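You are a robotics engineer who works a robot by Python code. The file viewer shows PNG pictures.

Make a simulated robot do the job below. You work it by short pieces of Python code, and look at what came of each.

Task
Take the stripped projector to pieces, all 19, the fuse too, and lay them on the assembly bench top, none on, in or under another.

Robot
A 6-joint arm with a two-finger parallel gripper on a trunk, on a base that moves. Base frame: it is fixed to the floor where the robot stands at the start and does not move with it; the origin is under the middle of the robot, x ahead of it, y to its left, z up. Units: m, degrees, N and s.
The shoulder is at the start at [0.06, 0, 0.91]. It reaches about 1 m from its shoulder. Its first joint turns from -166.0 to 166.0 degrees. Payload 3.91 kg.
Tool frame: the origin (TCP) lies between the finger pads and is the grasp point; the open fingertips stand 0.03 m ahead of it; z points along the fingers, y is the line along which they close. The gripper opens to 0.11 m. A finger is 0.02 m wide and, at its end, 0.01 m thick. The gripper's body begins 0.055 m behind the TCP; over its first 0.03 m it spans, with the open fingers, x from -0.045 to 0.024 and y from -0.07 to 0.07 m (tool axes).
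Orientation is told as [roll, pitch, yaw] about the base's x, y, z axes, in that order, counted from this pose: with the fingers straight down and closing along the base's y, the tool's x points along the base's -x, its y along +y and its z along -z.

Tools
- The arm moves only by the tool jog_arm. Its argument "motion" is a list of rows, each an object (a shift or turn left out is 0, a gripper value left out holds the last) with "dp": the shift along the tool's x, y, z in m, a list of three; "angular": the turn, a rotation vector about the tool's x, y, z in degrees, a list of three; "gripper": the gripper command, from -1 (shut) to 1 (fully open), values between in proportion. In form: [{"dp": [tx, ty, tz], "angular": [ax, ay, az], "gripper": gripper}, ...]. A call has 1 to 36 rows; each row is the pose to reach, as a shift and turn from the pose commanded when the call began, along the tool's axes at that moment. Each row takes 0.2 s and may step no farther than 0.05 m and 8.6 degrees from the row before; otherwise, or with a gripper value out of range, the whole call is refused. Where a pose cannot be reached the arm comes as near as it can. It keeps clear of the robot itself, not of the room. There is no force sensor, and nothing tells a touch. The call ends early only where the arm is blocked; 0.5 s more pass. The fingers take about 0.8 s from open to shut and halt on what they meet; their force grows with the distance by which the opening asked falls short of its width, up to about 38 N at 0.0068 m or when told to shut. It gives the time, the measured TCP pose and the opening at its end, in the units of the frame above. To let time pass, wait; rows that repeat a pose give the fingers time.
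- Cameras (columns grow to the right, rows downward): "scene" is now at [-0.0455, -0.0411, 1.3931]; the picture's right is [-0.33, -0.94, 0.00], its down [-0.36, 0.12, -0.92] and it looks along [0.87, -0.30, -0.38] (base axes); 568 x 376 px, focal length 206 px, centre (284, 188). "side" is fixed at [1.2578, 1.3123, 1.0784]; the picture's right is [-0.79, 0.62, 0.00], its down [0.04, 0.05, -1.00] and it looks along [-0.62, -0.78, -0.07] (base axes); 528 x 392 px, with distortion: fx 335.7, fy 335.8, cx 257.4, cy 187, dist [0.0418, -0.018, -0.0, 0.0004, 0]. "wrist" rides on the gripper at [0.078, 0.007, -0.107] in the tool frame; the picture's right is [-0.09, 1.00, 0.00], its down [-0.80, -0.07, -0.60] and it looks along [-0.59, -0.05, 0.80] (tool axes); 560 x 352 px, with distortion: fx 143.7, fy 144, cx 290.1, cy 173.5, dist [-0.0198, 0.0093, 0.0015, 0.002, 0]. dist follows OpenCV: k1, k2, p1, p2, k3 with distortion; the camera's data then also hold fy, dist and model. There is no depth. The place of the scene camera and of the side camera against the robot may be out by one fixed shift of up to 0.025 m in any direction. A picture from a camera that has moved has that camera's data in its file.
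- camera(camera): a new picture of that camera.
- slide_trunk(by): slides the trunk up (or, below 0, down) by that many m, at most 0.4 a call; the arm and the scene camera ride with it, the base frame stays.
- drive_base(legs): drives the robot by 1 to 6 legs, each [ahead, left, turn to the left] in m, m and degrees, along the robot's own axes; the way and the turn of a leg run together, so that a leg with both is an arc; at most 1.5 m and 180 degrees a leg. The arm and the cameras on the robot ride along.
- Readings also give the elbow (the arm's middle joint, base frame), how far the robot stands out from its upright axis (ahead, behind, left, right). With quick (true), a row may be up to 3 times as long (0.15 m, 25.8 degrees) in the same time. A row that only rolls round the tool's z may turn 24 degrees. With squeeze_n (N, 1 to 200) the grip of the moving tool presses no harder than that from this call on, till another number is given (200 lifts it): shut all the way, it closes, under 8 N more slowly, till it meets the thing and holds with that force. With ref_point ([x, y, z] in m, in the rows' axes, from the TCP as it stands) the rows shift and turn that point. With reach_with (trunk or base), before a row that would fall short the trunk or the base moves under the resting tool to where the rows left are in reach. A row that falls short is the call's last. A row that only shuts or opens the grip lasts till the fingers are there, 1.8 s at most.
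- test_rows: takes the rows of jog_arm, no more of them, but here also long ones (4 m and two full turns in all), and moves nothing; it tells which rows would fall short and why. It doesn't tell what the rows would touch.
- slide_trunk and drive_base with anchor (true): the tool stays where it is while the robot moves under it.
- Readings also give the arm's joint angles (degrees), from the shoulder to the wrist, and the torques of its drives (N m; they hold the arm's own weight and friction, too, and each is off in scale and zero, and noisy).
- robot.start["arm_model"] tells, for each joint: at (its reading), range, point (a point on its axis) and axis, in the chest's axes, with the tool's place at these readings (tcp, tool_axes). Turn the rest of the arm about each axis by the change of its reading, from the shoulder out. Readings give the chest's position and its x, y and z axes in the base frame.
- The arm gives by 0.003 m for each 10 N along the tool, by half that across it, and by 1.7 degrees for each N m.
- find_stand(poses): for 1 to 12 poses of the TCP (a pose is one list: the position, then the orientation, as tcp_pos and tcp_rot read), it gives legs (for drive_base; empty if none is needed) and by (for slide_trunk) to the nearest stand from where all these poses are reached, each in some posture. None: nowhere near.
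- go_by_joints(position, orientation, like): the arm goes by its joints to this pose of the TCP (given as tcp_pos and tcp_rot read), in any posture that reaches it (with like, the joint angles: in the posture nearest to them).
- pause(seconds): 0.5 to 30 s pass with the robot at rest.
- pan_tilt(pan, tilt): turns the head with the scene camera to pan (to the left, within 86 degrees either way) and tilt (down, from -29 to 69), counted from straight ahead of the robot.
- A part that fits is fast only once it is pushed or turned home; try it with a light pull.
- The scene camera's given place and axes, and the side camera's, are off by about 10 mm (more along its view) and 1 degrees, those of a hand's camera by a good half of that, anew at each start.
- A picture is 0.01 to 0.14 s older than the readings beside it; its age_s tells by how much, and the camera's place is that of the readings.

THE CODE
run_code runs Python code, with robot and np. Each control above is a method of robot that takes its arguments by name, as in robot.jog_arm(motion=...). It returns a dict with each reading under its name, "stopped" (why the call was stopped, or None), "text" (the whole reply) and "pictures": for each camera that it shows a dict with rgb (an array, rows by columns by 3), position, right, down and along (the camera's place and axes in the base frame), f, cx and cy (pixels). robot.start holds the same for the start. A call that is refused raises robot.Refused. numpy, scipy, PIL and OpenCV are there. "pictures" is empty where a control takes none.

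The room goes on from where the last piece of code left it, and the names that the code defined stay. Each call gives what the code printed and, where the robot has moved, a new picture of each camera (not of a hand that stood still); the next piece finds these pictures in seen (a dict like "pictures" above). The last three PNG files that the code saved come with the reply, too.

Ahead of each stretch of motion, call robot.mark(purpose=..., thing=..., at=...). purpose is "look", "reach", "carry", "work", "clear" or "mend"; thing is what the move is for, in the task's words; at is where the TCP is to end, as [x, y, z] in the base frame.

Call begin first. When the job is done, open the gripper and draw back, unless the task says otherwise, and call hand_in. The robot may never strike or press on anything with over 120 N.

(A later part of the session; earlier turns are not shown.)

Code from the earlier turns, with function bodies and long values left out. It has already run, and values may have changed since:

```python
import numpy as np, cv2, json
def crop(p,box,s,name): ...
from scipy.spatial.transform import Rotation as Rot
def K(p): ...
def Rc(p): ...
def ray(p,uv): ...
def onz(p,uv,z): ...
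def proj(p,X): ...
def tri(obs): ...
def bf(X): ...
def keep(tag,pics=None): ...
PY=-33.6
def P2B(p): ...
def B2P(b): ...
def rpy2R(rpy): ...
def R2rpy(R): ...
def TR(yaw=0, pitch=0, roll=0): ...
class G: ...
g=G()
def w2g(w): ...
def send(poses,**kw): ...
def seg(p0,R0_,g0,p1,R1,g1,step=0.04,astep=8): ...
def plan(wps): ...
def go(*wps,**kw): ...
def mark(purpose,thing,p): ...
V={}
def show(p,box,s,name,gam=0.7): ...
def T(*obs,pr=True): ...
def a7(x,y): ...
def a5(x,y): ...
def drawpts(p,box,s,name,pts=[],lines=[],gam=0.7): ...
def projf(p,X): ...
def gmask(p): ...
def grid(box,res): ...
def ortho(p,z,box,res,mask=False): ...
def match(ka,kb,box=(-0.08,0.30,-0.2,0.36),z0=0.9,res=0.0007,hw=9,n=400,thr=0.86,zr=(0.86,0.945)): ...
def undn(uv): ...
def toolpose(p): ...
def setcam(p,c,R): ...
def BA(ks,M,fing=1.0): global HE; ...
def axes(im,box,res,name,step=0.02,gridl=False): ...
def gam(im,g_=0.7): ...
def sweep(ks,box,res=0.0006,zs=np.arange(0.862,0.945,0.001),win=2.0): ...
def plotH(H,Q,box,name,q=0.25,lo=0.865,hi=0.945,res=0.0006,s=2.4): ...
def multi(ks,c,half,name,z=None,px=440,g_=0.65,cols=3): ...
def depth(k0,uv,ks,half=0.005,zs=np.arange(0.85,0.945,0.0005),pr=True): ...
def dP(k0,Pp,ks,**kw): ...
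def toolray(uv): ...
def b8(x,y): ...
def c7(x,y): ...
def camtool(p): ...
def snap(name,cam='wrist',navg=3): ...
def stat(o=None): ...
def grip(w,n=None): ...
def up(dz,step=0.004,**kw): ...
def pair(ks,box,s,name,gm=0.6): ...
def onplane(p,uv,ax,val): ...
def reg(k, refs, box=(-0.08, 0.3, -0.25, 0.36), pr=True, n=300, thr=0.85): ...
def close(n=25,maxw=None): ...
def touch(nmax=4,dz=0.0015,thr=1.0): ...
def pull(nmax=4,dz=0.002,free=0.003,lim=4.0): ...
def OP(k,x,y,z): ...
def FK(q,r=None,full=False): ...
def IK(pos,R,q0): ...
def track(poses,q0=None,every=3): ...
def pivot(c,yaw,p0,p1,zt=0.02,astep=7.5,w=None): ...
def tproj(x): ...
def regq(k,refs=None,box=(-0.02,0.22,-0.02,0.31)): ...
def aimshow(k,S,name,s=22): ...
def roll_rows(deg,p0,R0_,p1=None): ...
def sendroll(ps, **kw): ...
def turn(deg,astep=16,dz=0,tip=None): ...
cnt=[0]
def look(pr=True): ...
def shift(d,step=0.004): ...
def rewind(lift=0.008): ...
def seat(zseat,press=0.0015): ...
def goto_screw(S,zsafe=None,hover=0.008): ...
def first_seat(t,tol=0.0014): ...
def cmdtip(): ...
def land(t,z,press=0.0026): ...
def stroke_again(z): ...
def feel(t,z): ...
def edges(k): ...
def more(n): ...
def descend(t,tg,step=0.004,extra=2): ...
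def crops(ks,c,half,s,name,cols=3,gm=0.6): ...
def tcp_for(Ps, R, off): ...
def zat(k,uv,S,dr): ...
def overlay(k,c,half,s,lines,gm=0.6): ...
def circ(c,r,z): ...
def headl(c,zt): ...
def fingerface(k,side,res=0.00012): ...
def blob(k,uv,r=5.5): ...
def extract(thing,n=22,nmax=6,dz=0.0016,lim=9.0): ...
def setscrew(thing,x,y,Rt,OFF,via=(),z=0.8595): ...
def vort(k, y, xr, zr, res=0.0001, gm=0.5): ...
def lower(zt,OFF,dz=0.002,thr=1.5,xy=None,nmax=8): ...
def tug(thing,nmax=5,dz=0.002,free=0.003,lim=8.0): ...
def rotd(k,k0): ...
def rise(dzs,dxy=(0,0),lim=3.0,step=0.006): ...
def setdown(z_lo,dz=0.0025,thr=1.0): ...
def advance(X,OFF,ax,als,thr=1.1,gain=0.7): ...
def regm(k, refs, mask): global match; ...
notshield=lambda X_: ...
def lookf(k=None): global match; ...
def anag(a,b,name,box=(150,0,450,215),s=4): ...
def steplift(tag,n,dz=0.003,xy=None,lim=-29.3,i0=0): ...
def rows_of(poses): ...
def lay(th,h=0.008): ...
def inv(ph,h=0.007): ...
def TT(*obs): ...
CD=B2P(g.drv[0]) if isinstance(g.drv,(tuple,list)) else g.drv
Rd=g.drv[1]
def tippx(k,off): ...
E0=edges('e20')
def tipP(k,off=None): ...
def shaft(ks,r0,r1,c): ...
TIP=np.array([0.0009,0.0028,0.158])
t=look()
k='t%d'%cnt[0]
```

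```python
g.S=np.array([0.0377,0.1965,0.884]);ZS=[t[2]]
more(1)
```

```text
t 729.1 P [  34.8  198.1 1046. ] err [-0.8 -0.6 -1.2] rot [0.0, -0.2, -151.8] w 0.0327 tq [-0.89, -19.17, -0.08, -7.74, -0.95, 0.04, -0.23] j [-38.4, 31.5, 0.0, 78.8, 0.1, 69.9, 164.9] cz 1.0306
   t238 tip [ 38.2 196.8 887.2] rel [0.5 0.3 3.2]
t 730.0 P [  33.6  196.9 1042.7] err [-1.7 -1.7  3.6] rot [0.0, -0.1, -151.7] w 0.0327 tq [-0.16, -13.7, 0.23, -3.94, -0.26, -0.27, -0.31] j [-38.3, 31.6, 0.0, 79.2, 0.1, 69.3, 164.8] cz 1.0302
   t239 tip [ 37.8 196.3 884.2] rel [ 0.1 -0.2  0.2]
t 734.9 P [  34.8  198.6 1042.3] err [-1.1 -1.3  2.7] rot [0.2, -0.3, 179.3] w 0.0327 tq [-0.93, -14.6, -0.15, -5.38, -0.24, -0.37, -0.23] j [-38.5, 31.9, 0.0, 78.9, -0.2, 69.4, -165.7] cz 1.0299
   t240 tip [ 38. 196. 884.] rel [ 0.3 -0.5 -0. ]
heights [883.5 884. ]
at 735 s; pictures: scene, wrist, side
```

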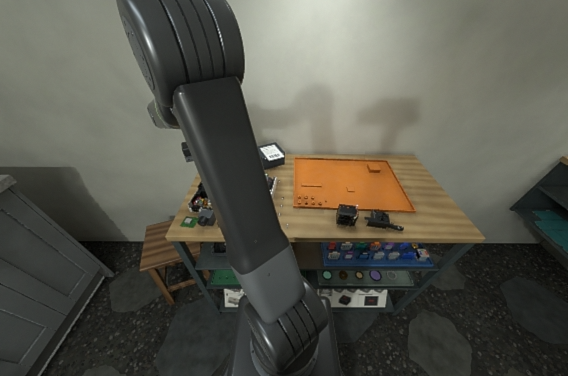

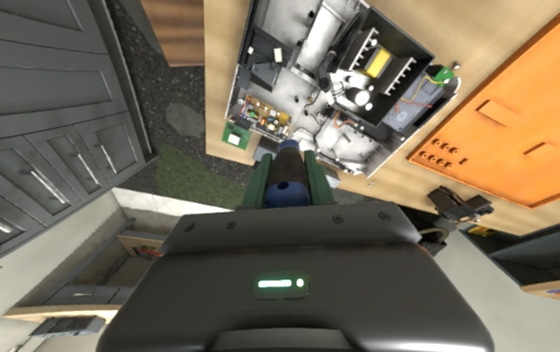

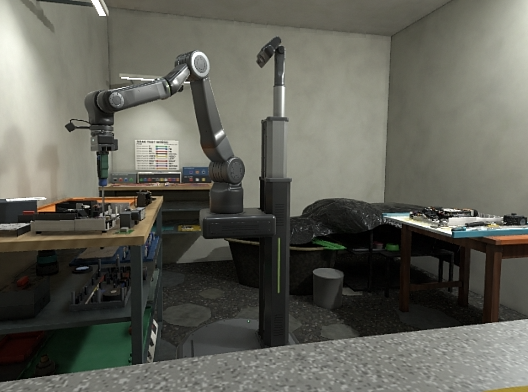

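```python
more(3)
```

```text
t 738.8 P [  34.1  197.2 1046.9] err [-1.2 -1.4 -0.8] rot [0.0, -0.1, -151.3] w 0.0327 tq [-1.24, -19.07, -0.23, -8.0, -0.77, -0.01, -0.27] j [-38.4, 31.3, 0.0, 78.9, 0.0, 69.8, 164.6] cz 1.03
   t241 tip [ 38.4 196.6 887.9] rel [0.7 0.1 3.9]
t 739.9 P [  33.   196.1 1042.6] err [-1.9 -2.4  3. ] rot [0.4, 0.0, -151.2] w 0.0327 tq [-0.45, -13.33, -0.05, -4.09, 0.12, -0.09, -0.26] j [-38.5, 31.5, 0.0, 79.4, -0.3, 69.0, 164.7] cz 1.0311
   t242 tip [ 38.3 196.1 884.7] rel [ 0.6 -0.4  0.7]
t 744.5 P [  32.8  198.8 1041.8] err [-2.7 -1.1  1.7] rot [0.4, 0.1, 178.9] w 0.0325 tq [-1.9, -14.57, -0.17, -5.53, 0.09, -0.25, -0.26] j [-38.7, 31.7, 0.0, 79.1, -0.4, 69.2, -165.1] cz 1.0309
   t243 tip [ 38.2 195.7 884.5] rel [ 0.5 -0.8  0.5]
t 748.4 P [  31.5  198.5 1047.1] err [-3.3  0.  -1.1] rot [-0.1, -0.3, -150.9] w 0.0325 tq [-0.99, -19.46, -0.14, -7.65, -0.91, -0.1, -0.27] j [-38.6, 31.3, 0.0, 78.8, 0.0, 70.1, 164.3] cz 1.0289
   t244 tip [ 36.9 197.1 889. ] rel [-0.8  0.6  5. ]
t 749.6 P [  33.5  195.7 1043.7] err [-1.9 -2.4  3.6] rot [0.0, -0.1, -151.2] w 0.0325 tq [-0.35, -15.34, -0.14, -4.9, -0.03, -0.25, -0.29] j [-38.4, 31.5, 0.0, 79.2, -0.1, 69.2, 164.4] cz 1.0301
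   t245 tip [ 38.6 196.  885.5] rel [ 0.9 -0.5  1.5]
t 754.2 P [  33.8  197.8 1043.8] err [-2.1 -1.8  3.2] rot [0.1, 0.0, 179.2] w 0.0325 tq [-1.33, -15.76, -0.24, -4.67, -0.11, -0.18, -0.25] j [-38.5, 31.6, 0.0, 79.1, -0.2, 69.3, -165.7] cz 1.0299
   t246 tip [ 38.4 195.8 885.2] rel [ 0.7 -0.7  1.2]
t 758.1 P [  32.7  196.3 1047.4] err [-2.6 -1.8 -1.5] rot [-0.1, 0.0, -151.1] w 0.0317 tq [-0.25, -19.32, -0.09, -7.67, -0.87, -0.12, -0.28] j [-38.3, 31.1, 0.0, 78.9, 0.2, 70.0, 164.1] cz 1.0301
   t247 tip [ 37.4 196.  889.8] rel [-0.3 -0.5  5.8]
t 759.2 P [  34.3  197.1 1044.8] err [-1.3 -1.4  4. ] rot [0.4, 0.0, -151.5] w 0.0317 tq [-1.56, -14.7, 0.05, -5.29, 0.45, 0.07, -0.2] j [-38.5, 31.4, 0.0, 79.3, -0.4, 69.2, 165.0] cz 1.0301
   t248 tip [ 38.9 195.5 886.2] rel [ 1.2 -1.   2.2]
   not in the recess
t 762.6 P [  32.5  197.5 1046.9] err [-3.1 -1.  -2. ] rot [-0.2, -0.1, -151.3] w 0.0317 tq [-0.82, -19.29, -0.14, -8.22, -0.73, -0.02, -0.26] j [-38.5, 31.2, 0.0, 78.9, 0.2, 70.0, 164.7] cz 1.0298
   t249 tip [ 36.5 197.4 888.6] rel [-1.2  0.9  4.6]
t 763.7 P [  35.   196.3 1043. ] err [-1.2 -1.6  2.2] rot [0.0, -0.3, -151.4] w 0.0317 tq [-0.98, -15.21, -0.05, -5.16, -0.13, -0.4, -0.2] j [-38.3, 31.8, 0.0, 78.8, -0.1, 69.6, 164.6] cz 1.0301
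   t250 tip [ 39.  195.8 885.1] rel [ 1.3 -0.7  1.1]
t 768.3 P [  35.   196.4 1044.9] err [-1.9 -2.9  3.6] rot [0.2, -0.1, 179.1] w 0.0317 tq [-0.81, -16.18, -0.06, -5.3, -0.31, -0.17, -0.28] j [-38.4, 31.7, 0.0, 78.9, -0.2, 69.5, -165.6] cz 1.0299
   t251 tip [ 39.  195.2 885.3] rel [ 1.3 -1.3  1.3]
CHECK [0.0414 0.9597]
heights [883.5 884.  884.5 885.2]
at 768 s; pictures: scene, wrist, side
```

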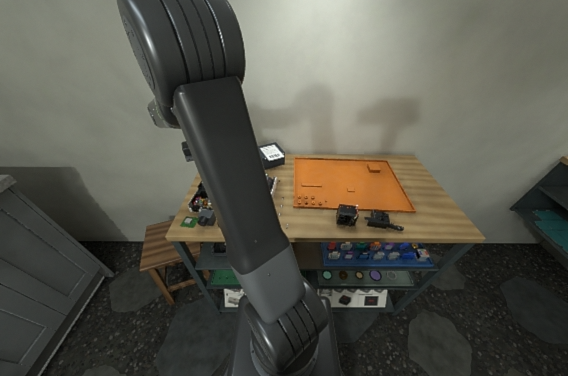

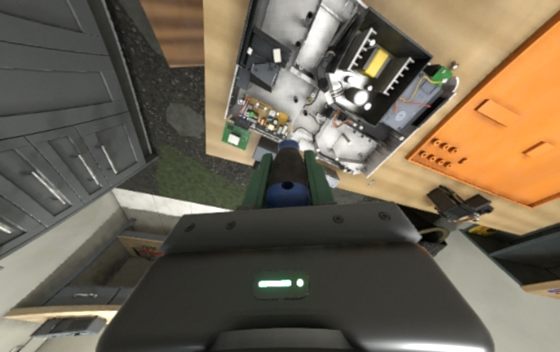

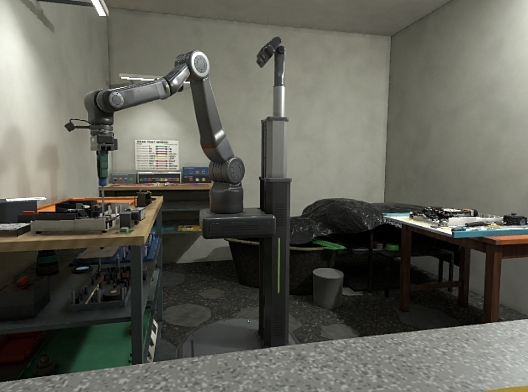

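```python
k='t%d'%cnt[0]
pair(['t97','t246',k],(274,112,306,200),12,'a.png')
TIP=np.array([0.0004,0.0010,0.158]);E0=edges(k);print((tipP(k)*1000).round(1),(cmdtip()*1000).round(1))
ZS.append(tipP(k)[2]);more(1)
```

```text
[ 37.6 196.5 885.3] [ 37.8 198.7 883.3]
t 772.4 P [  35.7  198.7 1049.1] err [-1.  -0.   0.1] rot [0.1, 0.0, -151.3] w 0.0317 tq [-0.65, -19.09, 0.03, -7.24, -0.77, -0.14, -0.26] j [-38.4, 31.3, 0.0, 78.5, -0.1, 70.1, 164.6] cz 1.0304
   t252 tip [ 38.  198.2 890.5] rel [0.3 1.7 6.5]
t 773.4 P [  34.3  196.1 1043.3] err [-2.2 -1.6  2.4] rot [0.3, -0.1, -151.2] w 0.0317 tq [-0.36, -15.0, -0.01, -4.77, 0.11, -0.19, -0.28] j [-38.5, 31.5, 0.0, 79.1, -0.3, 69.4, 164.6] cz 1.0309
   t253 tip [ 37.4 196.1 886. ] rel [-0.3 -0.4  2. ]
t 780.0 P [  34.7  196.8 1044.2] err [-2.  -1.5  2.8] rot [0.1, 0.0, 179.3] w 0.0317 tq [-0.58, -16.32, -0.18, -5.22, -0.41, -0.13, -0.32] j [-38.3, 31.6, 0.0, 79.0, -0.1, 69.4, -166.1] cz 1.0307
   t254 tip [ 37.6 196.2 885.2] rel [-0.1 -0.3  1.2]
heights [883.5 884.  884.5 885.2 885.3 885.2]
at 780 s; pictures: scene, wrist, side, a.png
```

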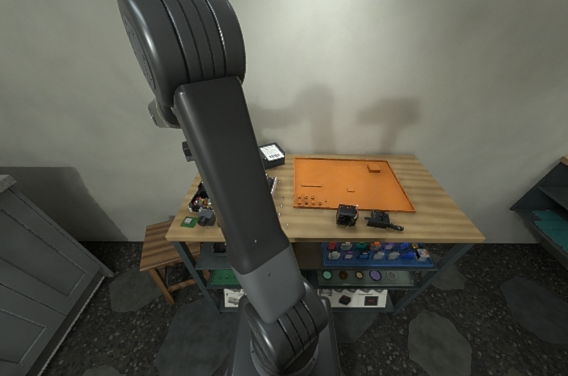

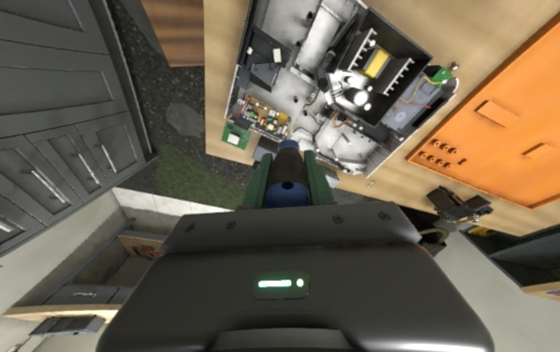

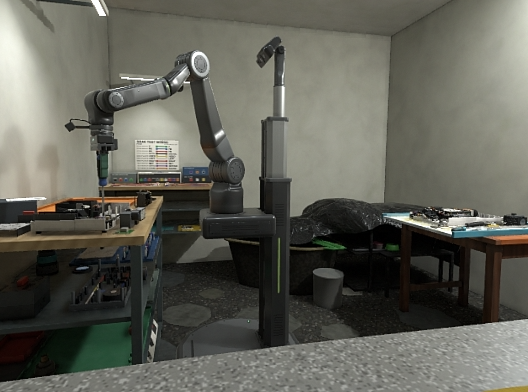

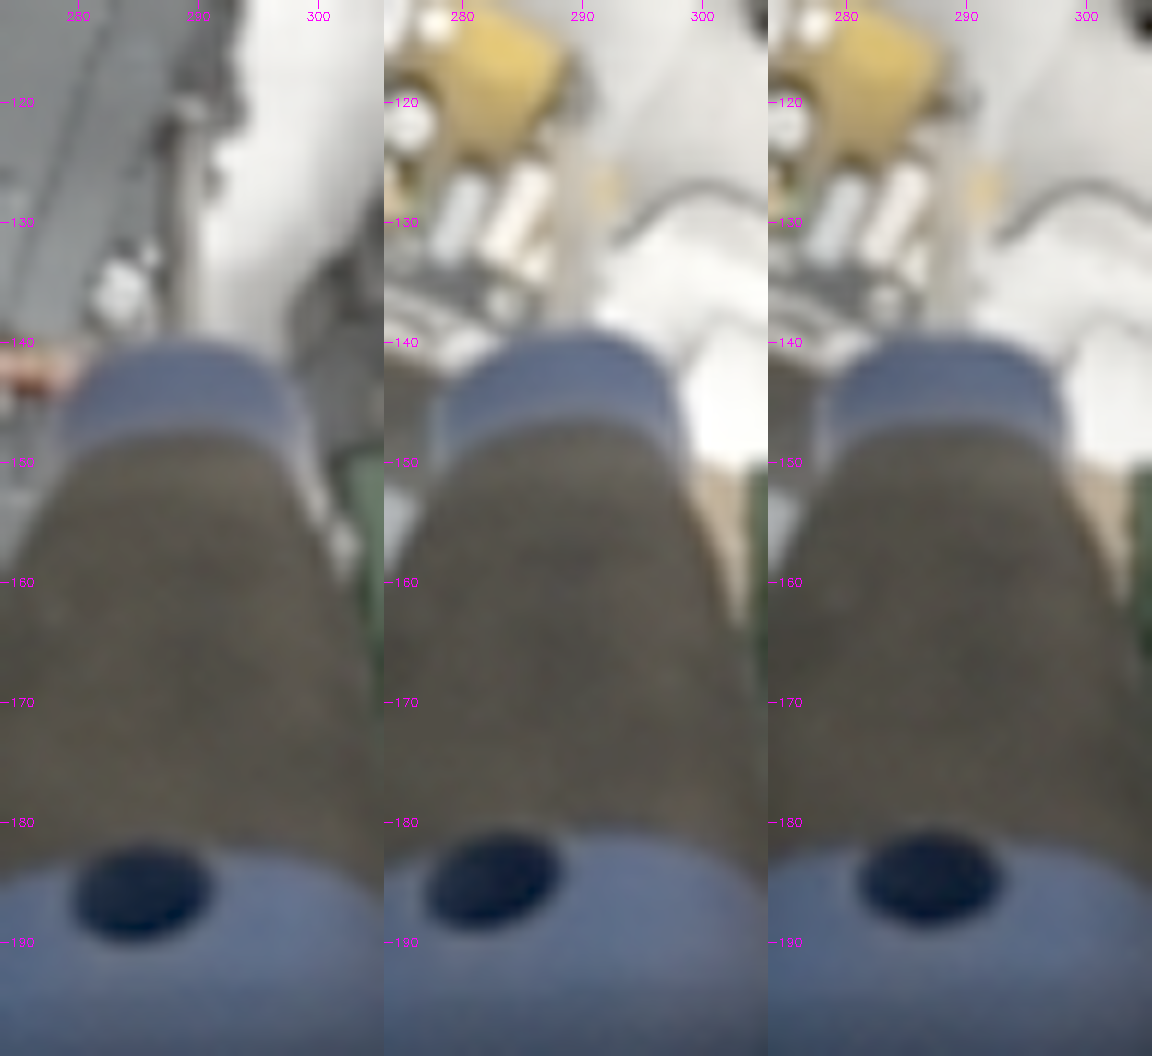

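```python
S=(0.0301,0.2858,0.884);mark('reach','mains board screw',(S[0],S[1],S[2]+0.158))
shift([0,0,0.010],step=0.005)
t=goto_screw(S,zsafe=0.915,hover=0.009);k='t%d'%cnt[0];print(edges(k)-E0)
show(V[k],(270,102,310,150),18,'a.png');print(projf(V[k],P2B(g.S)),projf(V[k],P2B(t)))
```

```text
t 780.8 P [  33.8  196.  1051.4] err [-2.9 -2.2  0. ] rot [0.2, -0.2, 179.3] w 0.0317 tq [-0.37, -19.46, 0.03, -8.13, -0.83, 0.06, -0.25] j [-38.2, 31.0, 0.0, 78.6, 0.0, 70.5, -166.2] cz 1.0307
t 784.5 P [  29.2  284.6 1049.8] err [-0.6 -2.  -1.2] rot [0.0, -0.3, -145.4] w 0.0317 tq [-1.0, -22.76, -0.2, -8.13, -0.95, -0.1, -0.28] j [-44.9, 37.9, 0.0, 67.8, 0.0, 74.4, 165.1] cz 1.0304
   t255 tip [ 31.7 283.9 890.3] rel [ 1.6 -1.9  6.3]
[ 0.0002 -0.2418]
[287.6914 120.154 ] [288.9201 121.715 ]
at 784 s; pictures: scene, wrist, side, a.png
```

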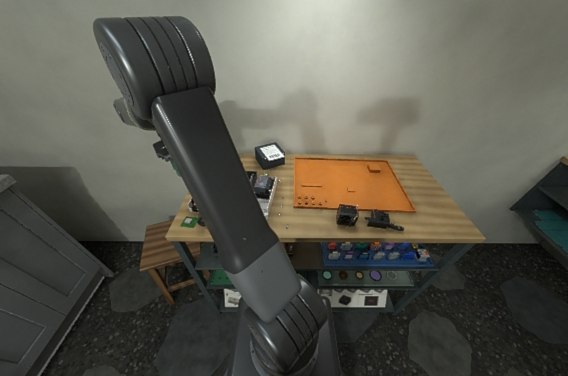

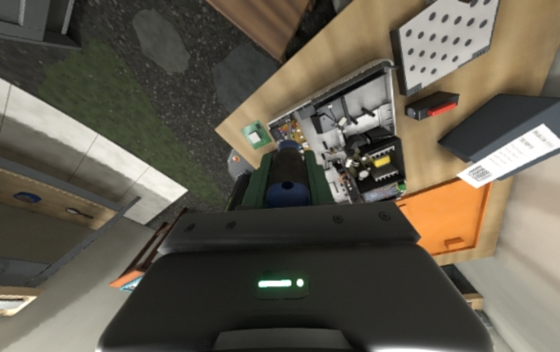

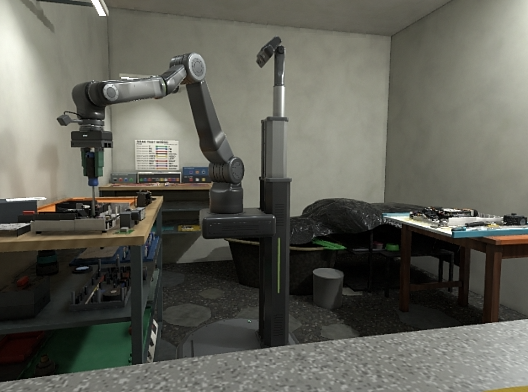

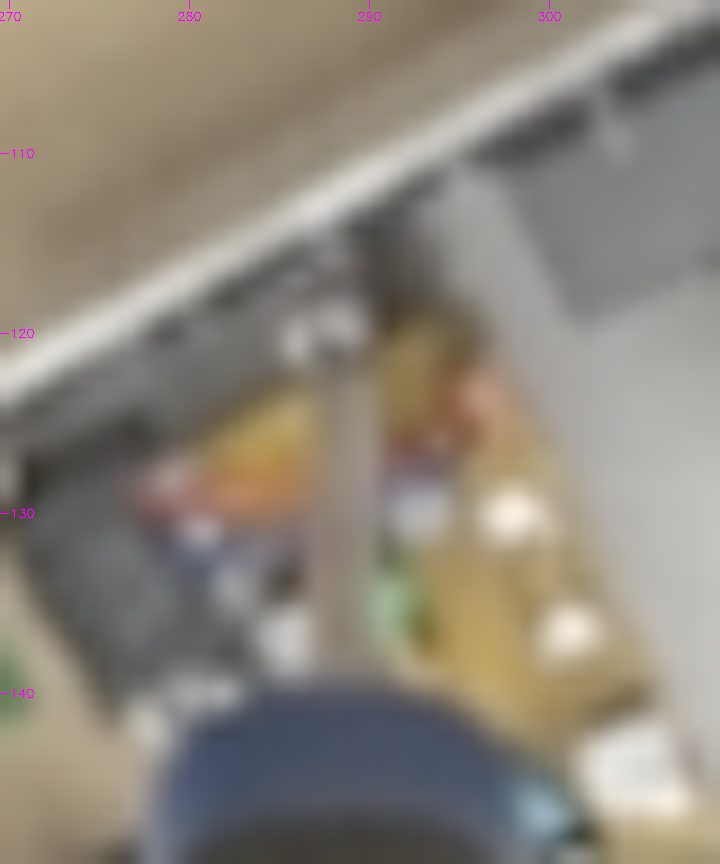

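```python
TIP=np.array([0.0004,0.0006,0.158]);t=tipP(k)
mark('work','mains board screw',(g.S[0],g.S[1],0.882+0.158))
t=feel(t,0.8820);k='t%d'%cnt[0];print(edges(k)-E0)
show(V[k],(270,102,310,150),18,'a.png')
if t[2]<0.8848 and np.linalg.norm(t[:2]-g.S[:2])<0.0015:
    turn(g.r['joint angles'][6]+166,dz=0.0003);t=look();ZS=[t[2]];print(edges('t%d'%cnt[0])-E0)
```

```text
t 785.8 P [  26.7  285.5 1042.8] err [-2.3 -2.3  2.8] rot [0.3, 0.1, -145.3] w 0.0317 tq [-0.74, -14.45, -0.19, -3.7, 0.4, -0.15, -0.34] j [-45.2, 38.2, 0.0, 68.3, -0.4, 73.3, 165.5] cz 1.0301
   t256 tip [ 30.9 286.1 885.5] rel [0.8 0.3 1.5]
[ 0.0275 -0.2343]
at 786 s; pictures: scene, wrist, side, a.png
```

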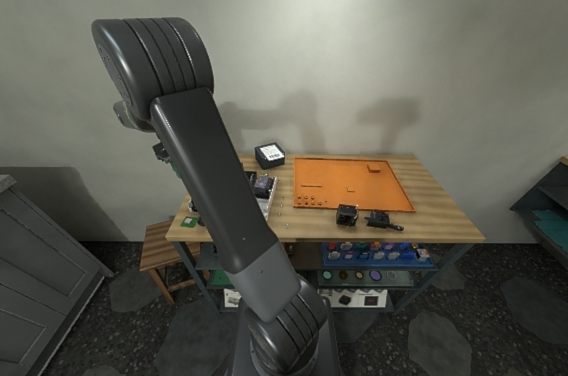

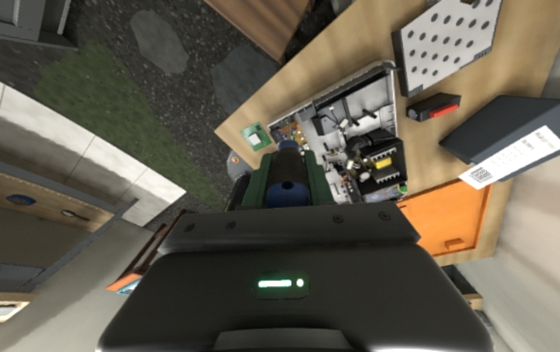

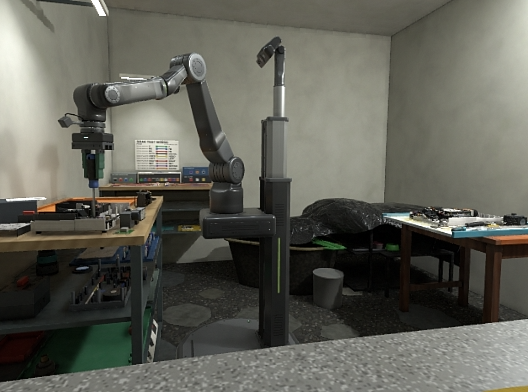

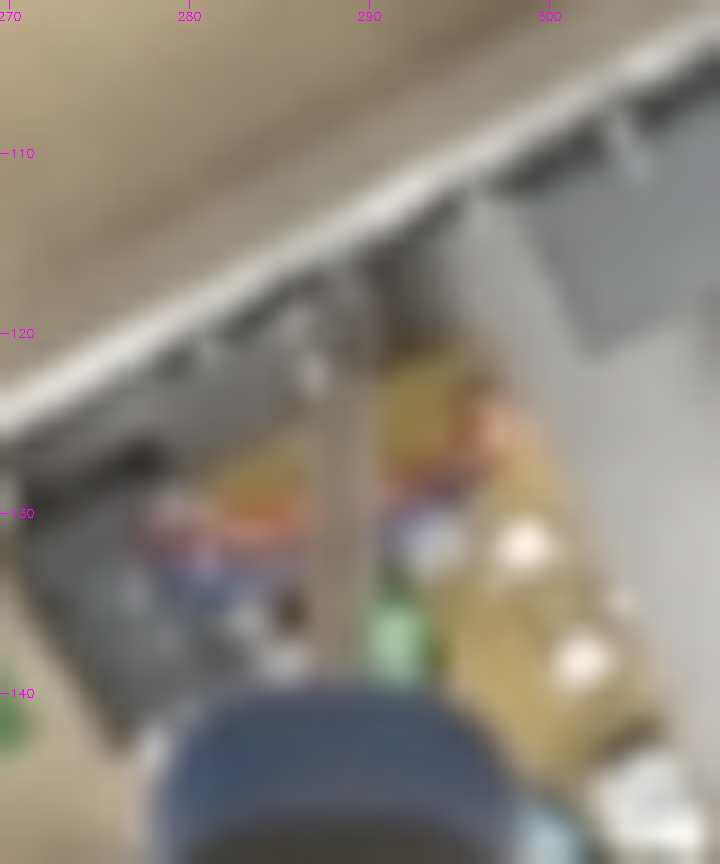

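```python
g.S=np.array([0.0300,0.2862,0.884]);print((cmdtip()*1000).round(1))
turn(60,astep=12,dz=0.0006);t=look();k='t%d'%cnt[0];print(edges(k)-E0)
show(V[k],(270,102,310,150),18,'a.png')
```

```text
[ 29.7 287.9 882. ]
t 787.2 P [  27.   285.8 1042.8] err [-2.4 -1.4  2.2] rot [0.4, -0.4, -85.6] w 0.0317 tq [-0.32, -17.19, -0.11, -5.57, -0.09, -0.08, -0.22] j [-45.2, 38.1, 0.0, 68.3, -0.3, 73.2, 105.8] cz 1.0299
   t257 tip [ 31.  287.1 885.2] rel [1.  0.9 1.2]
[ 0.2074 -0.3841]
at 787 s; pictures: scene, wrist, side, a.png
```

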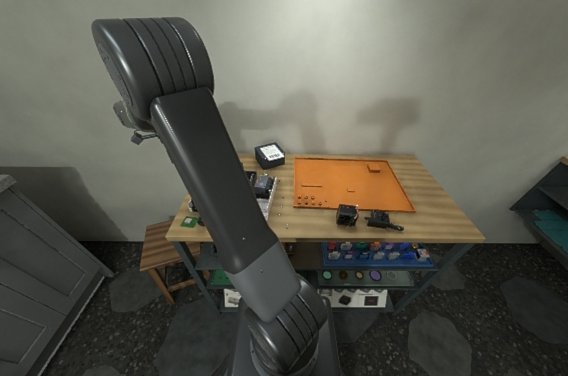

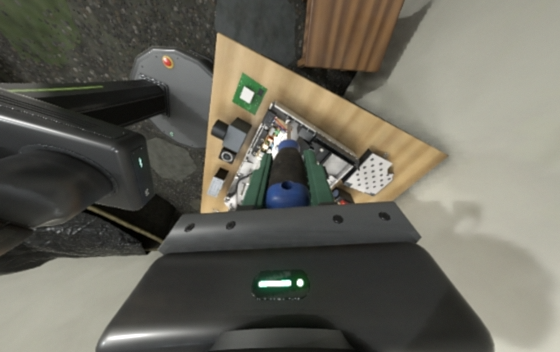

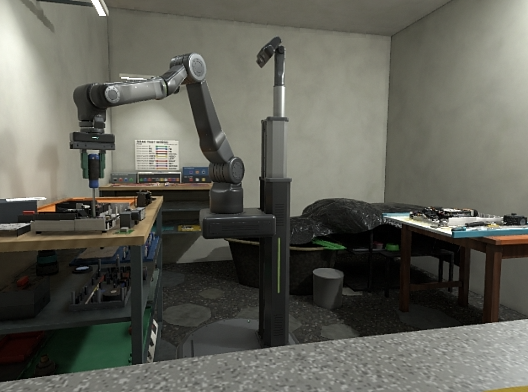

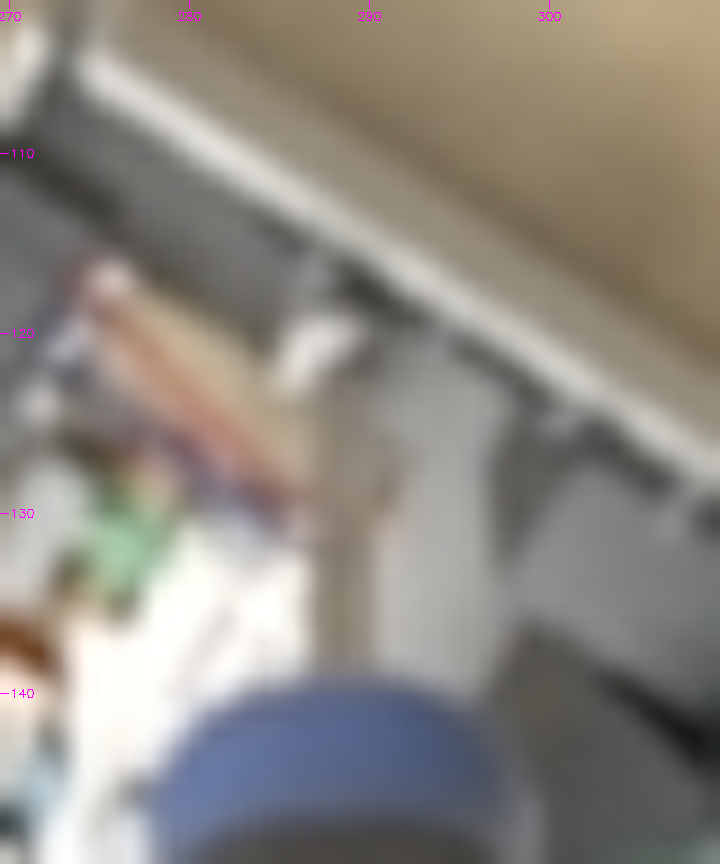

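```python
g.S=np.array([0.0300,0.2857,0.884])
shift([-0.0008,-0.0012,0.0062],step=0.0035);t=look();k='t%d'%cnt[0]
show(V[k],(275,108,303,140),24,'a.png');print(projf(V[k],P2B(g.S)),projf(V[k],P2B(t)))
```

```text
t 787.9 P [  27.4  284.7 1044.2] err [-1.2 -1.3 -2.6] rot [0.1, -0.1, -85.6] w 0.0317 tq [-0.83, -22.38, -0.15, -7.7, -0.84, 0.05, -0.21] j [-45.1, 37.9, 0.0, 68.5, -0.1, 73.4, 105.6] cz 1.0287
   t258 tip [ 30.  285.5 886.1] rel [ 0.  -0.2  2.1]
[288.7471 121.2657] [288.7001 121.7361]
at 788 s; pictures: scene, wrist, side, a.png
```

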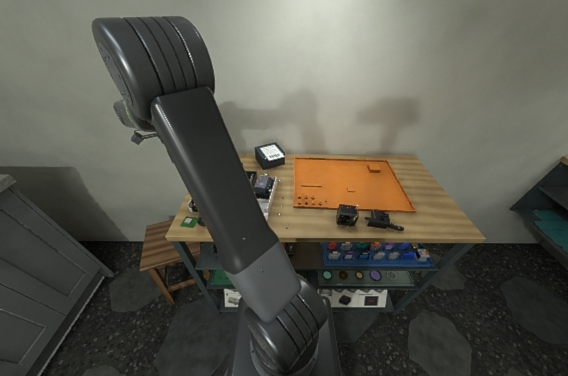

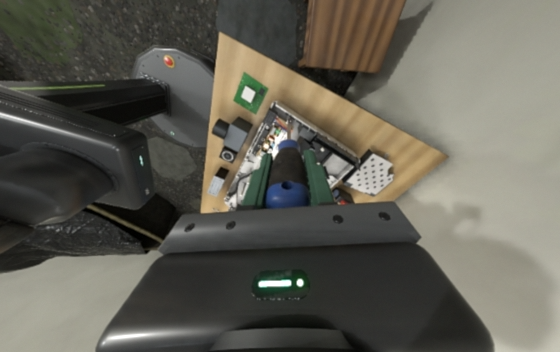

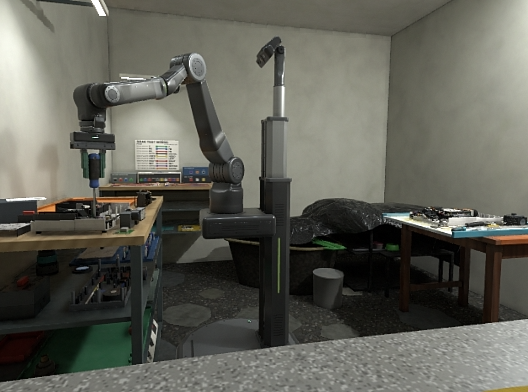

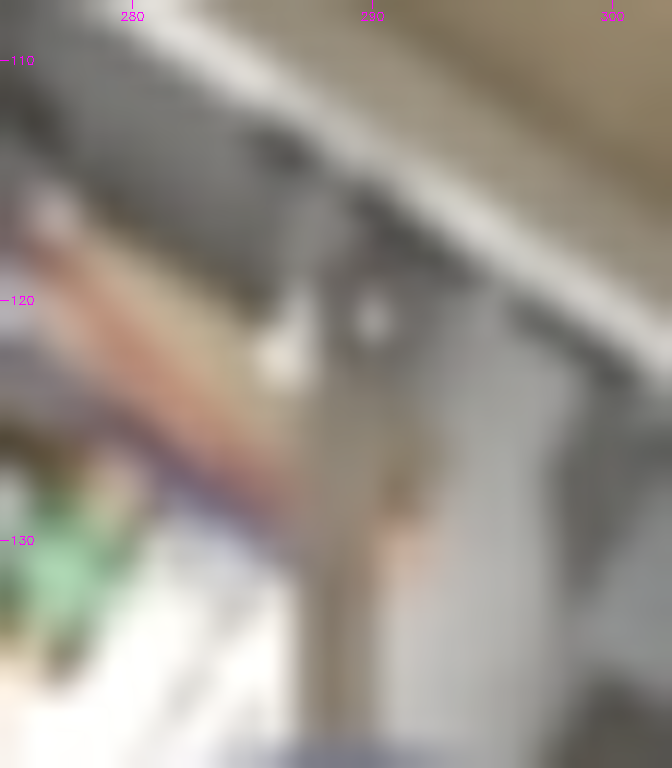

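```python
shift([0,0.0002,-0.0062],step=0.002);t=look();k='t%d'%cnt[0]
show(V[k],(275,108,303,140),24,'a.png')
if t[2]<0.8846 and np.linalg.norm(t[:2]-g.S[:2])<0.0015:
    turn(g.r['joint angles'][6]+166,dz=0.0003);t=look();ZS=[t[2]];print(edges('t%d'%cnt[0])-E0)
```

```text
t 789.0 P [  27.2  283.6 1041.6] err [-1.5 -2.6  1. ] rot [0.0, -0.3, -85.5] w 0.0317 tq [-1.06, -19.94, 0.05, -6.5, -0.44, -0.32, -0.26] j [-45.1, 38.2, 0.0, 68.6, -0.3, 73.2, 105.6] cz 1.0289
   t259 tip [ 30.4 284.8 883. ] rel [ 0.4 -0.9 -1. ]
t 792.8 P [  27.4  285.7 1041.4] err [-0.8 -1.5  0.5] rot [0.4, -0.5, -173.6] w 0.0317 tq [-1.33, -19.43, -0.12, -6.73, -0.41, -0.4, -0.26] j [-45.2, 38.6, 0.0, 68.0, -0.2, 74.0, -166.2] cz 1.0289
   t260 tip [ 29.2 285.  882.8] rel [-0.8 -0.7 -1.2]
[ 0.0284 -0.2275]
at 793 s; pictures: scene, wrist, side, a.png
```

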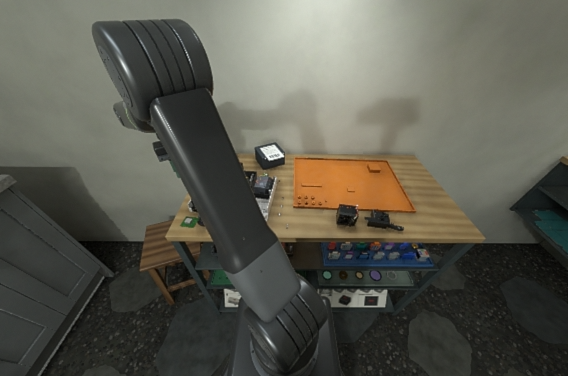

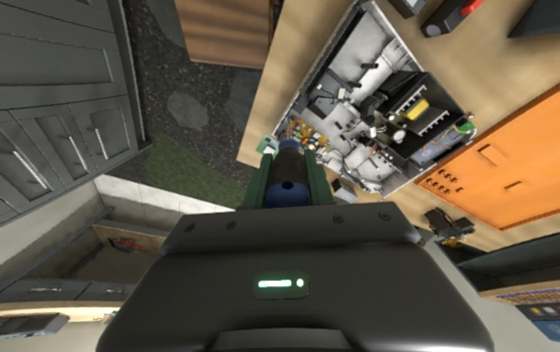

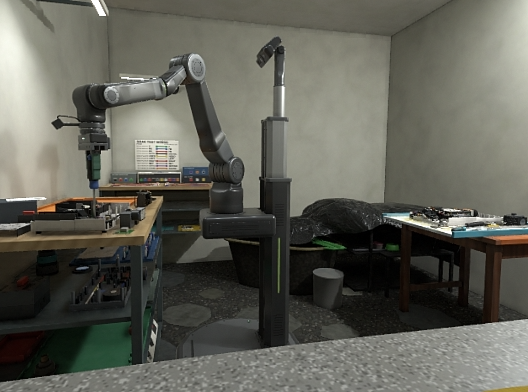

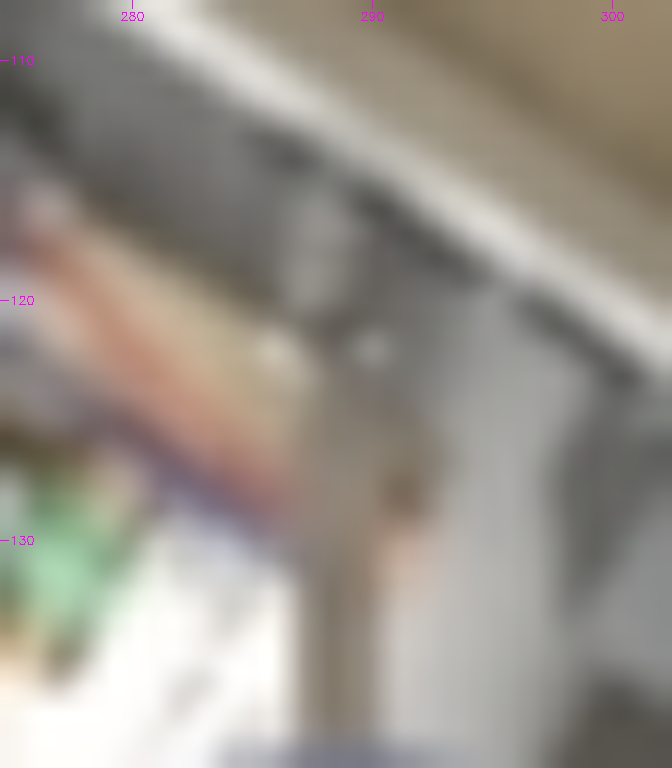

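```python
TIP=np.array([0.0012,0.0006,0.158]);g.S=np.array([0.0299,0.2855,0.884]);E0=edges('t%d'%cnt[0])+[0.05,0]
more(4)
```

```text
t 796.9 P [  26.6  286.6 1045. ] err [-1.9  0.1 -1.5] rot [0.2, 0.0, -144.8] w 0.0317 tq [-0.31, -22.37, -0.21, -8.48, -0.81, -0.13, -0.32] j [-45.2, 38.0, 0.0, 68.4, -0.2, 73.5, 165.1] cz 1.0288
   t261 tip [ 30.2 287.2 886.2] rel [0.3 1.7 2.2]
t 797.9 P [  25.2  284.2 1042.6] err [-3.1 -1.3  4.2] rot [0.2, 0.1, -144.8] w 0.0316 tq [-0.97, -15.77, 0.0, -4.21, -0.3, -0.34, -0.2] j [-45.1, 38.0, 0.0, 68.8, -0.1, 72.9, 164.8] cz 1.0297
   t262 tip [ 29.8 285.3 883.8] rel [-0.1 -0.2 -0.2]
t 802.6 P [  25.6  284.7 1042.2] err [-2.4 -1.4  3.3] rot [0.1, 0.1, -174.3] w 0.0316 tq [-0.02, -16.13, -0.09, -4.33, -0.19, 0.07, -0.27] j [-45.1, 38.0, 0.0, 68.8, -0.1, 73.0, -165.7] cz 1.0296
   t263 tip [ 29.8 285.4 883.5] rel [-0.1 -0.1 -0.5]
t 806.5 P [  26.7  286.  1045.1] err [-1.7  0.5 -2.1] rot [0.1, -0.2, -144.9] w 0.0316 tq [-0.78, -22.88, -0.23, -7.64, -0.96, -0.12, -0.24] j [-45.1, 37.9, 0.0, 68.2, -0.1, 73.9, 164.9] cz 1.0304
   t264 tip [ 29.8 285.  886.7] rel [-0.1 -0.5  2.7]
t 807.6 P [  26.8  285.5 1042.8] err [-1.6 -0.3  3.7] rot [0.2, -0.2, -144.8] w 0.0316 tq [-0.96, -16.34, -0.03, -4.25, -0.17, -0.58, -0.22] j [-45.2, 38.2, 0.0, 68.4, -0.2, 73.5, 164.9] cz 1.031
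   t265 tip [ 29.8 285.3 884.4] rel [-0.1 -0.2  0.4]
t 812.2 P [  26.7  285.5 1042.4] err [-1.3 -1.   2.8] rot [0.0, -0.1, -174.1] w 0.0316 tq [-0.72, -17.84, 0.03, -5.27, -0.14, -0.74, -0.26] j [-45.1, 38.2, 0.0, 68.4, -0.1, 73.4, -165.9] cz 1.0309
   t266 tip [ 30.1 285.2 884.1] rel [ 0.2 -0.3  0.1]
t 816.4 P [  25.7  284.7 1047.4] err [-2.7 -1.2 -0.4] rot [0.0, 0.0, -144.9] w 0.0316 tq [-0.86, -21.85, -0.09, -8.51, -0.78, 0.0, -0.29] j [-45.1, 37.7, 0.0, 68.4, 0.0, 73.7, 164.8] cz 1.0309
   t267 tip [ 29.7 285.9 888.2] rel [-0.2  0.4  4.2]
t 817.3 P [  26.   285.1 1043.9] err [-2.5 -0.5  4.2] rot [0.2, -0.1, -144.7] w 0.0316 tq [-1.11, -16.68, -0.21, -3.99, 0.01, -0.31, -0.2] j [-45.0, 38.0, 0.0, 68.6, -0.1, 73.3, 164.6] cz 1.0297
   t268 tip [ 30.  284.9 884.7] rel [ 0.1 -0.6  0.7]
t 822.0 P [  25.9  284.6 1043.9] err [-2.2 -1.6  3.7] rot [0.1, -0.2, -174.1] w 0.0316 tq [-0.95, -17.67, -0.21, -5.47, 0.05, -0.47, -0.22] j [-45.1, 38.1, 0.0, 68.4, -0.1, 73.5, -165.9] cz 1.0295
   t269 tip [ 30.  285.  884.4] rel [ 0.1 -0.5  0.4]
t 825.9 P [  26.2  284.  1046.5] err [-2.3 -1.6 -1.6] rot [0.0, -0.1, -145.2] w 0.0316 tq [-0.27, -21.89, 0.1, -8.42, -0.79, 0.05, -0.3] j [-45.1, 37.8, 0.0, 68.3, -0.1, 74.0, 165.1] cz 1.0292
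   t270 tip [ 29.8 284.5 888.2] rel [-0.1 -1.   4.2]
t 827.0 P [  26.3  285.1 1043.1] err [-2.2 -1.1  3.1] rot [0.3, -0.3, -145.2] w 0.0316 tq [-0.62, -16.46, -0.12, -4.53, -0.03, -0.59, -0.25] j [-45.2, 38.2, 0.0, 68.3, -0.4, 73.7, 165.3] cz 1.0301
   t271 tip [ 30.1 285.1 885.5] rel [ 0.2 -0.4  1.5]
t 831.6 P [  26.4  284.8 1043.7] err [-1.8 -2.   3.2] rot [0.2, -0.1, -173.9] w 0.0316 tq [-0.61, -17.87, -0.3, -5.48, -0.08, -0.73, -0.3] j [-45.2, 38.2, 0.0, 68.3, -0.2, 73.5, -166.0] cz 1.0299
   t272 tip [ 30.  285.6 884.7] rel [0.1 0.1 0.7]
heights [882.8 883.5 884.1 884.4 884.7]
at 832 s; pictures: scene, wrist, side
```

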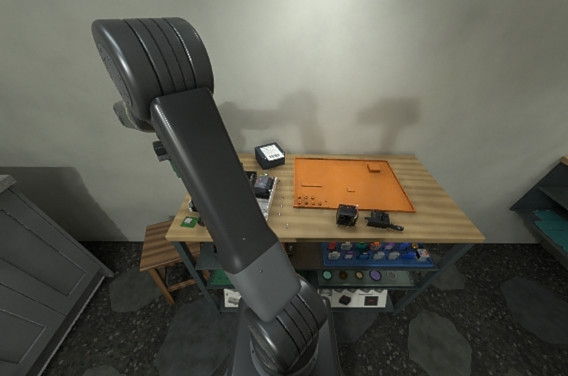

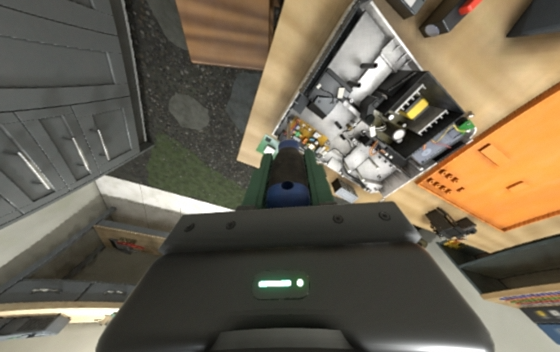

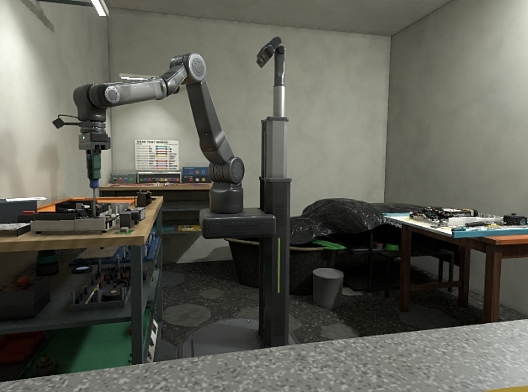

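```python
more(1)
```

```text
t 835.5 P [  28.1  285.5 1047.4] err [-0.4 -0.8 -1. ] rot [0.0, -0.3, -144.9] w 0.0316 tq [-0.26, -22.51, -0.16, -8.4, -0.79, 0.0, -0.29] j [-45.0, 38.0, 0.0, 67.9, -0.1, 74.3, 164.8] cz 1.029
   t273 tip [ 30.5 285.7 888.8] rel [0.6 0.2 4.8]
t 836.5 P [  27.   284.5 1044.5] err [-1.2 -1.6  4.2] rot [0.1, -0.1, -144.8] w 0.0316 tq [-1.23, -16.46, -0.05, -4.32, -0.22, -0.38, -0.2] j [-45.0, 38.1, 0.0, 68.3, -0.1, 73.7, 164.6] cz 1.0303
   t274 tip [ 30.4 284.9 885.6] rel [ 0.5 -0.6  1.6]
t 843.4 P [  26.1  286.5 1042.2] err [-1.8 -0.2  1.4] rot [0.1, 0.2, -174.0] w 0.0316 tq [-1.48, -18.85, -0.25, -6.35, -0.23, -0.49, -0.23] j [-45.2, 38.0, 0.0, 68.6, -0.2, 73.3, -165.9] cz 1.03
   t275 tip [ 30.2 285.3 884.5] rel [ 0.3 -0.2  0.5]
heights [882.8 883.5 884.1 884.4 884.7 884.5]
at 843 s; pictures: scene, wrist, side
```

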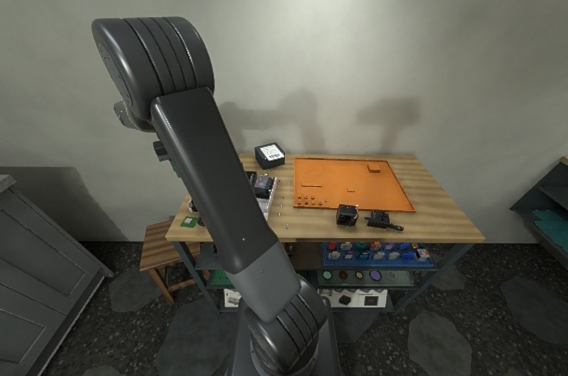

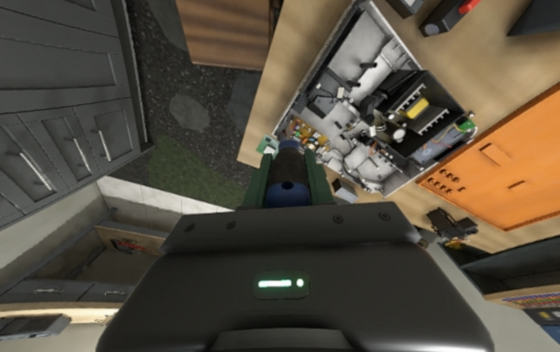

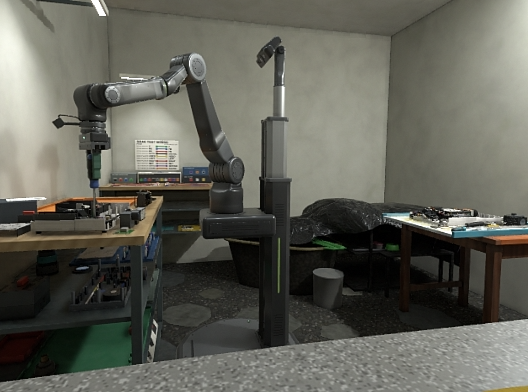

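```python
mark('carry','screwdriver',CD)
go({'p':B2P(g.pos)+[0,0,0.012],'step':0.006})
# unwind the wrist on the way out
p0=B2P(g.pos);pts=[p0+[0,0,0.03],p0+[0.005,-0.02,0.055],np.array([0.045,0.15,1.12]),np.array([0.05,0.0,1.12])]
yaw0=(np.degrees(np.arctan2(*(g.R[:2,1][::-1])))-90-PY);print(yaw0)
ps=[];L=np.r_[0,np.cumsum(np.linalg.norm(np.diff(np.array([p0]+pts),axis=0),axis=1))];A=np.array([p0]+pts);n_=12;tot=((yaw0-0)%360)
for i in range(1,n_+1):
    s=L[-1]*(i/n_)**1.3;ps.append((P2B(np.array([np.interp(s,L,A[:,a]) for a in range(3)])),Rot.from_euler('z',-tot*i/n_,degrees=True).as_matrix()@g.R,g.grip))
print(tot,np.degrees(Rot.from_matrix(ps[-1][1].T@TR(0)).magnitude()))
sendroll(ps,quick=True)
go({'p':(0.062,-0.330,1.110),'R':TR(2,-8)},{'p':(0.060,-0.520,1.070),'R':TR(5,-50)},{'p':CD+[-0.003,0.02,0.10],'R':TR(6.5,-80)},{'p':CD+[0,0,0.035],'R':Rd},{'p':CD+[0,0,0.010],'step':0.013},{'p':CD+[0,0,0.0025],'step':0.004})
```

```text
t 844.1 P [  26.1  284.9 1050.3] err [-1.8 -1.8 -2.5] rot [-0.1, 0.2, -174.1] w 0.0316 tq [-0.54, -22.04, -0.21, -7.89, -0.83, -0.14, -0.2] j [-45.0, 37.5, 0.0, 67.9, 0.1, 74.3, -166.1] cz 1.0293
-140.58764357928078
219.41235642071922 3.513002528428603e-14
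t 847.0 P [  46.3   -0.8 1121.2] err [-3.7 -0.8  1.2] rot [0.0, 0.0, -33.4] w 0.0316 tq [-0.93, -13.34, -0.02, -8.39, -0.95, 0.04, -0.27] j [-17.6, 16.6, 0.0, 86.4, -0.1, 76.9, 26.0] cz 1.0298
t 853.2 P [  65.7 -643.1  866. ] err [-1.5 -1.  -2. ] rot [0.5, -87.0, -27.5] w 0.0317 tq [-1.07, -29.4, -0.15, -5.0, 1.21, 0.91, -0.26] j [77.2, 72.5, 0.0, 60.3, 97.9, 77.3, -133.4] cz 1.0308
at 853 s; pictures: scene, wrist, side
```

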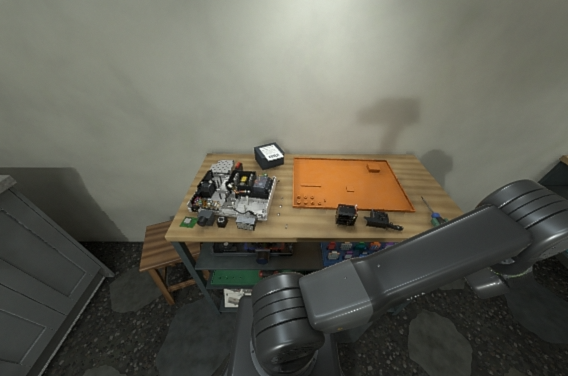

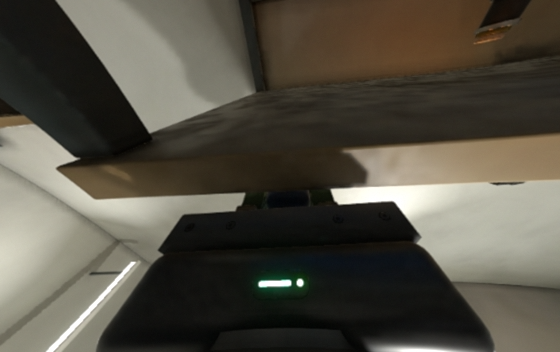

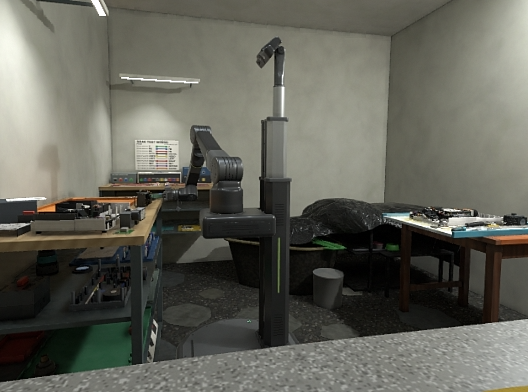

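```python
shift([0,0,-0.0015]);mark('reach','screwdriver',(0.069,-0.641,0.888))
grip(0.046,200)
c=np.array([0.071,-0.6415,0.8715])
stat(send(pivot(c,7,-87,0)))
snap('v17');print((B2P(camtool(V['v17'])[0])*1000).round(1))
pair(['v6','v17'],(230,70,350,215),5,'a.png');print((B2P(camtool(V['v6'])[0])*1000).round(1),(B2P(camtool(V['v3'])[0])*1000).round(1))
```

```text
t 853.7 P [  65.2 -643.2  865.6] err [-2.  -1.1 -0.9] rot [0.0, -87.1, -26.9] w 0.0317 tq [-0.03, -27.91, -0.12, -4.78, 0.83, 0.62, -0.28] j [77.3, 72.6, 0.0, 60.3, 97.9, 77.4, -133.5] cz 1.0308
t 854.5 P [  66.  -643.5  865.2] err [-1.2 -1.4 -1.3] rot [1.0, -87.1, -28.0] w 0.0454 tq [-0.89, -28.62, -0.31, -4.5, 1.15, 0.75, -0.29] j [77.3, 72.7, 0.0, 60.1, 97.8, 77.4, -133.4] cz 1.0308
t 857.4 P [  69.2 -642.9  889.6] err [-1.8 -1.4 -1.9] rot [-0.1, 0.0, -26.7] w 0.0454 tq [-0.5, -29.17, -0.21, -7.06, -0.66, -0.05, -0.28] j [53.4, 61.1, 0.0, 51.5, 0.0, 67.2, -51.8] cz 1.0287
[  69.5 -643.5  889.8]
[  67.5 -641.2  883.9] [ 154.4 -351.   889.5]
at 857 s; pictures: scene, wrist, side, a.png
```

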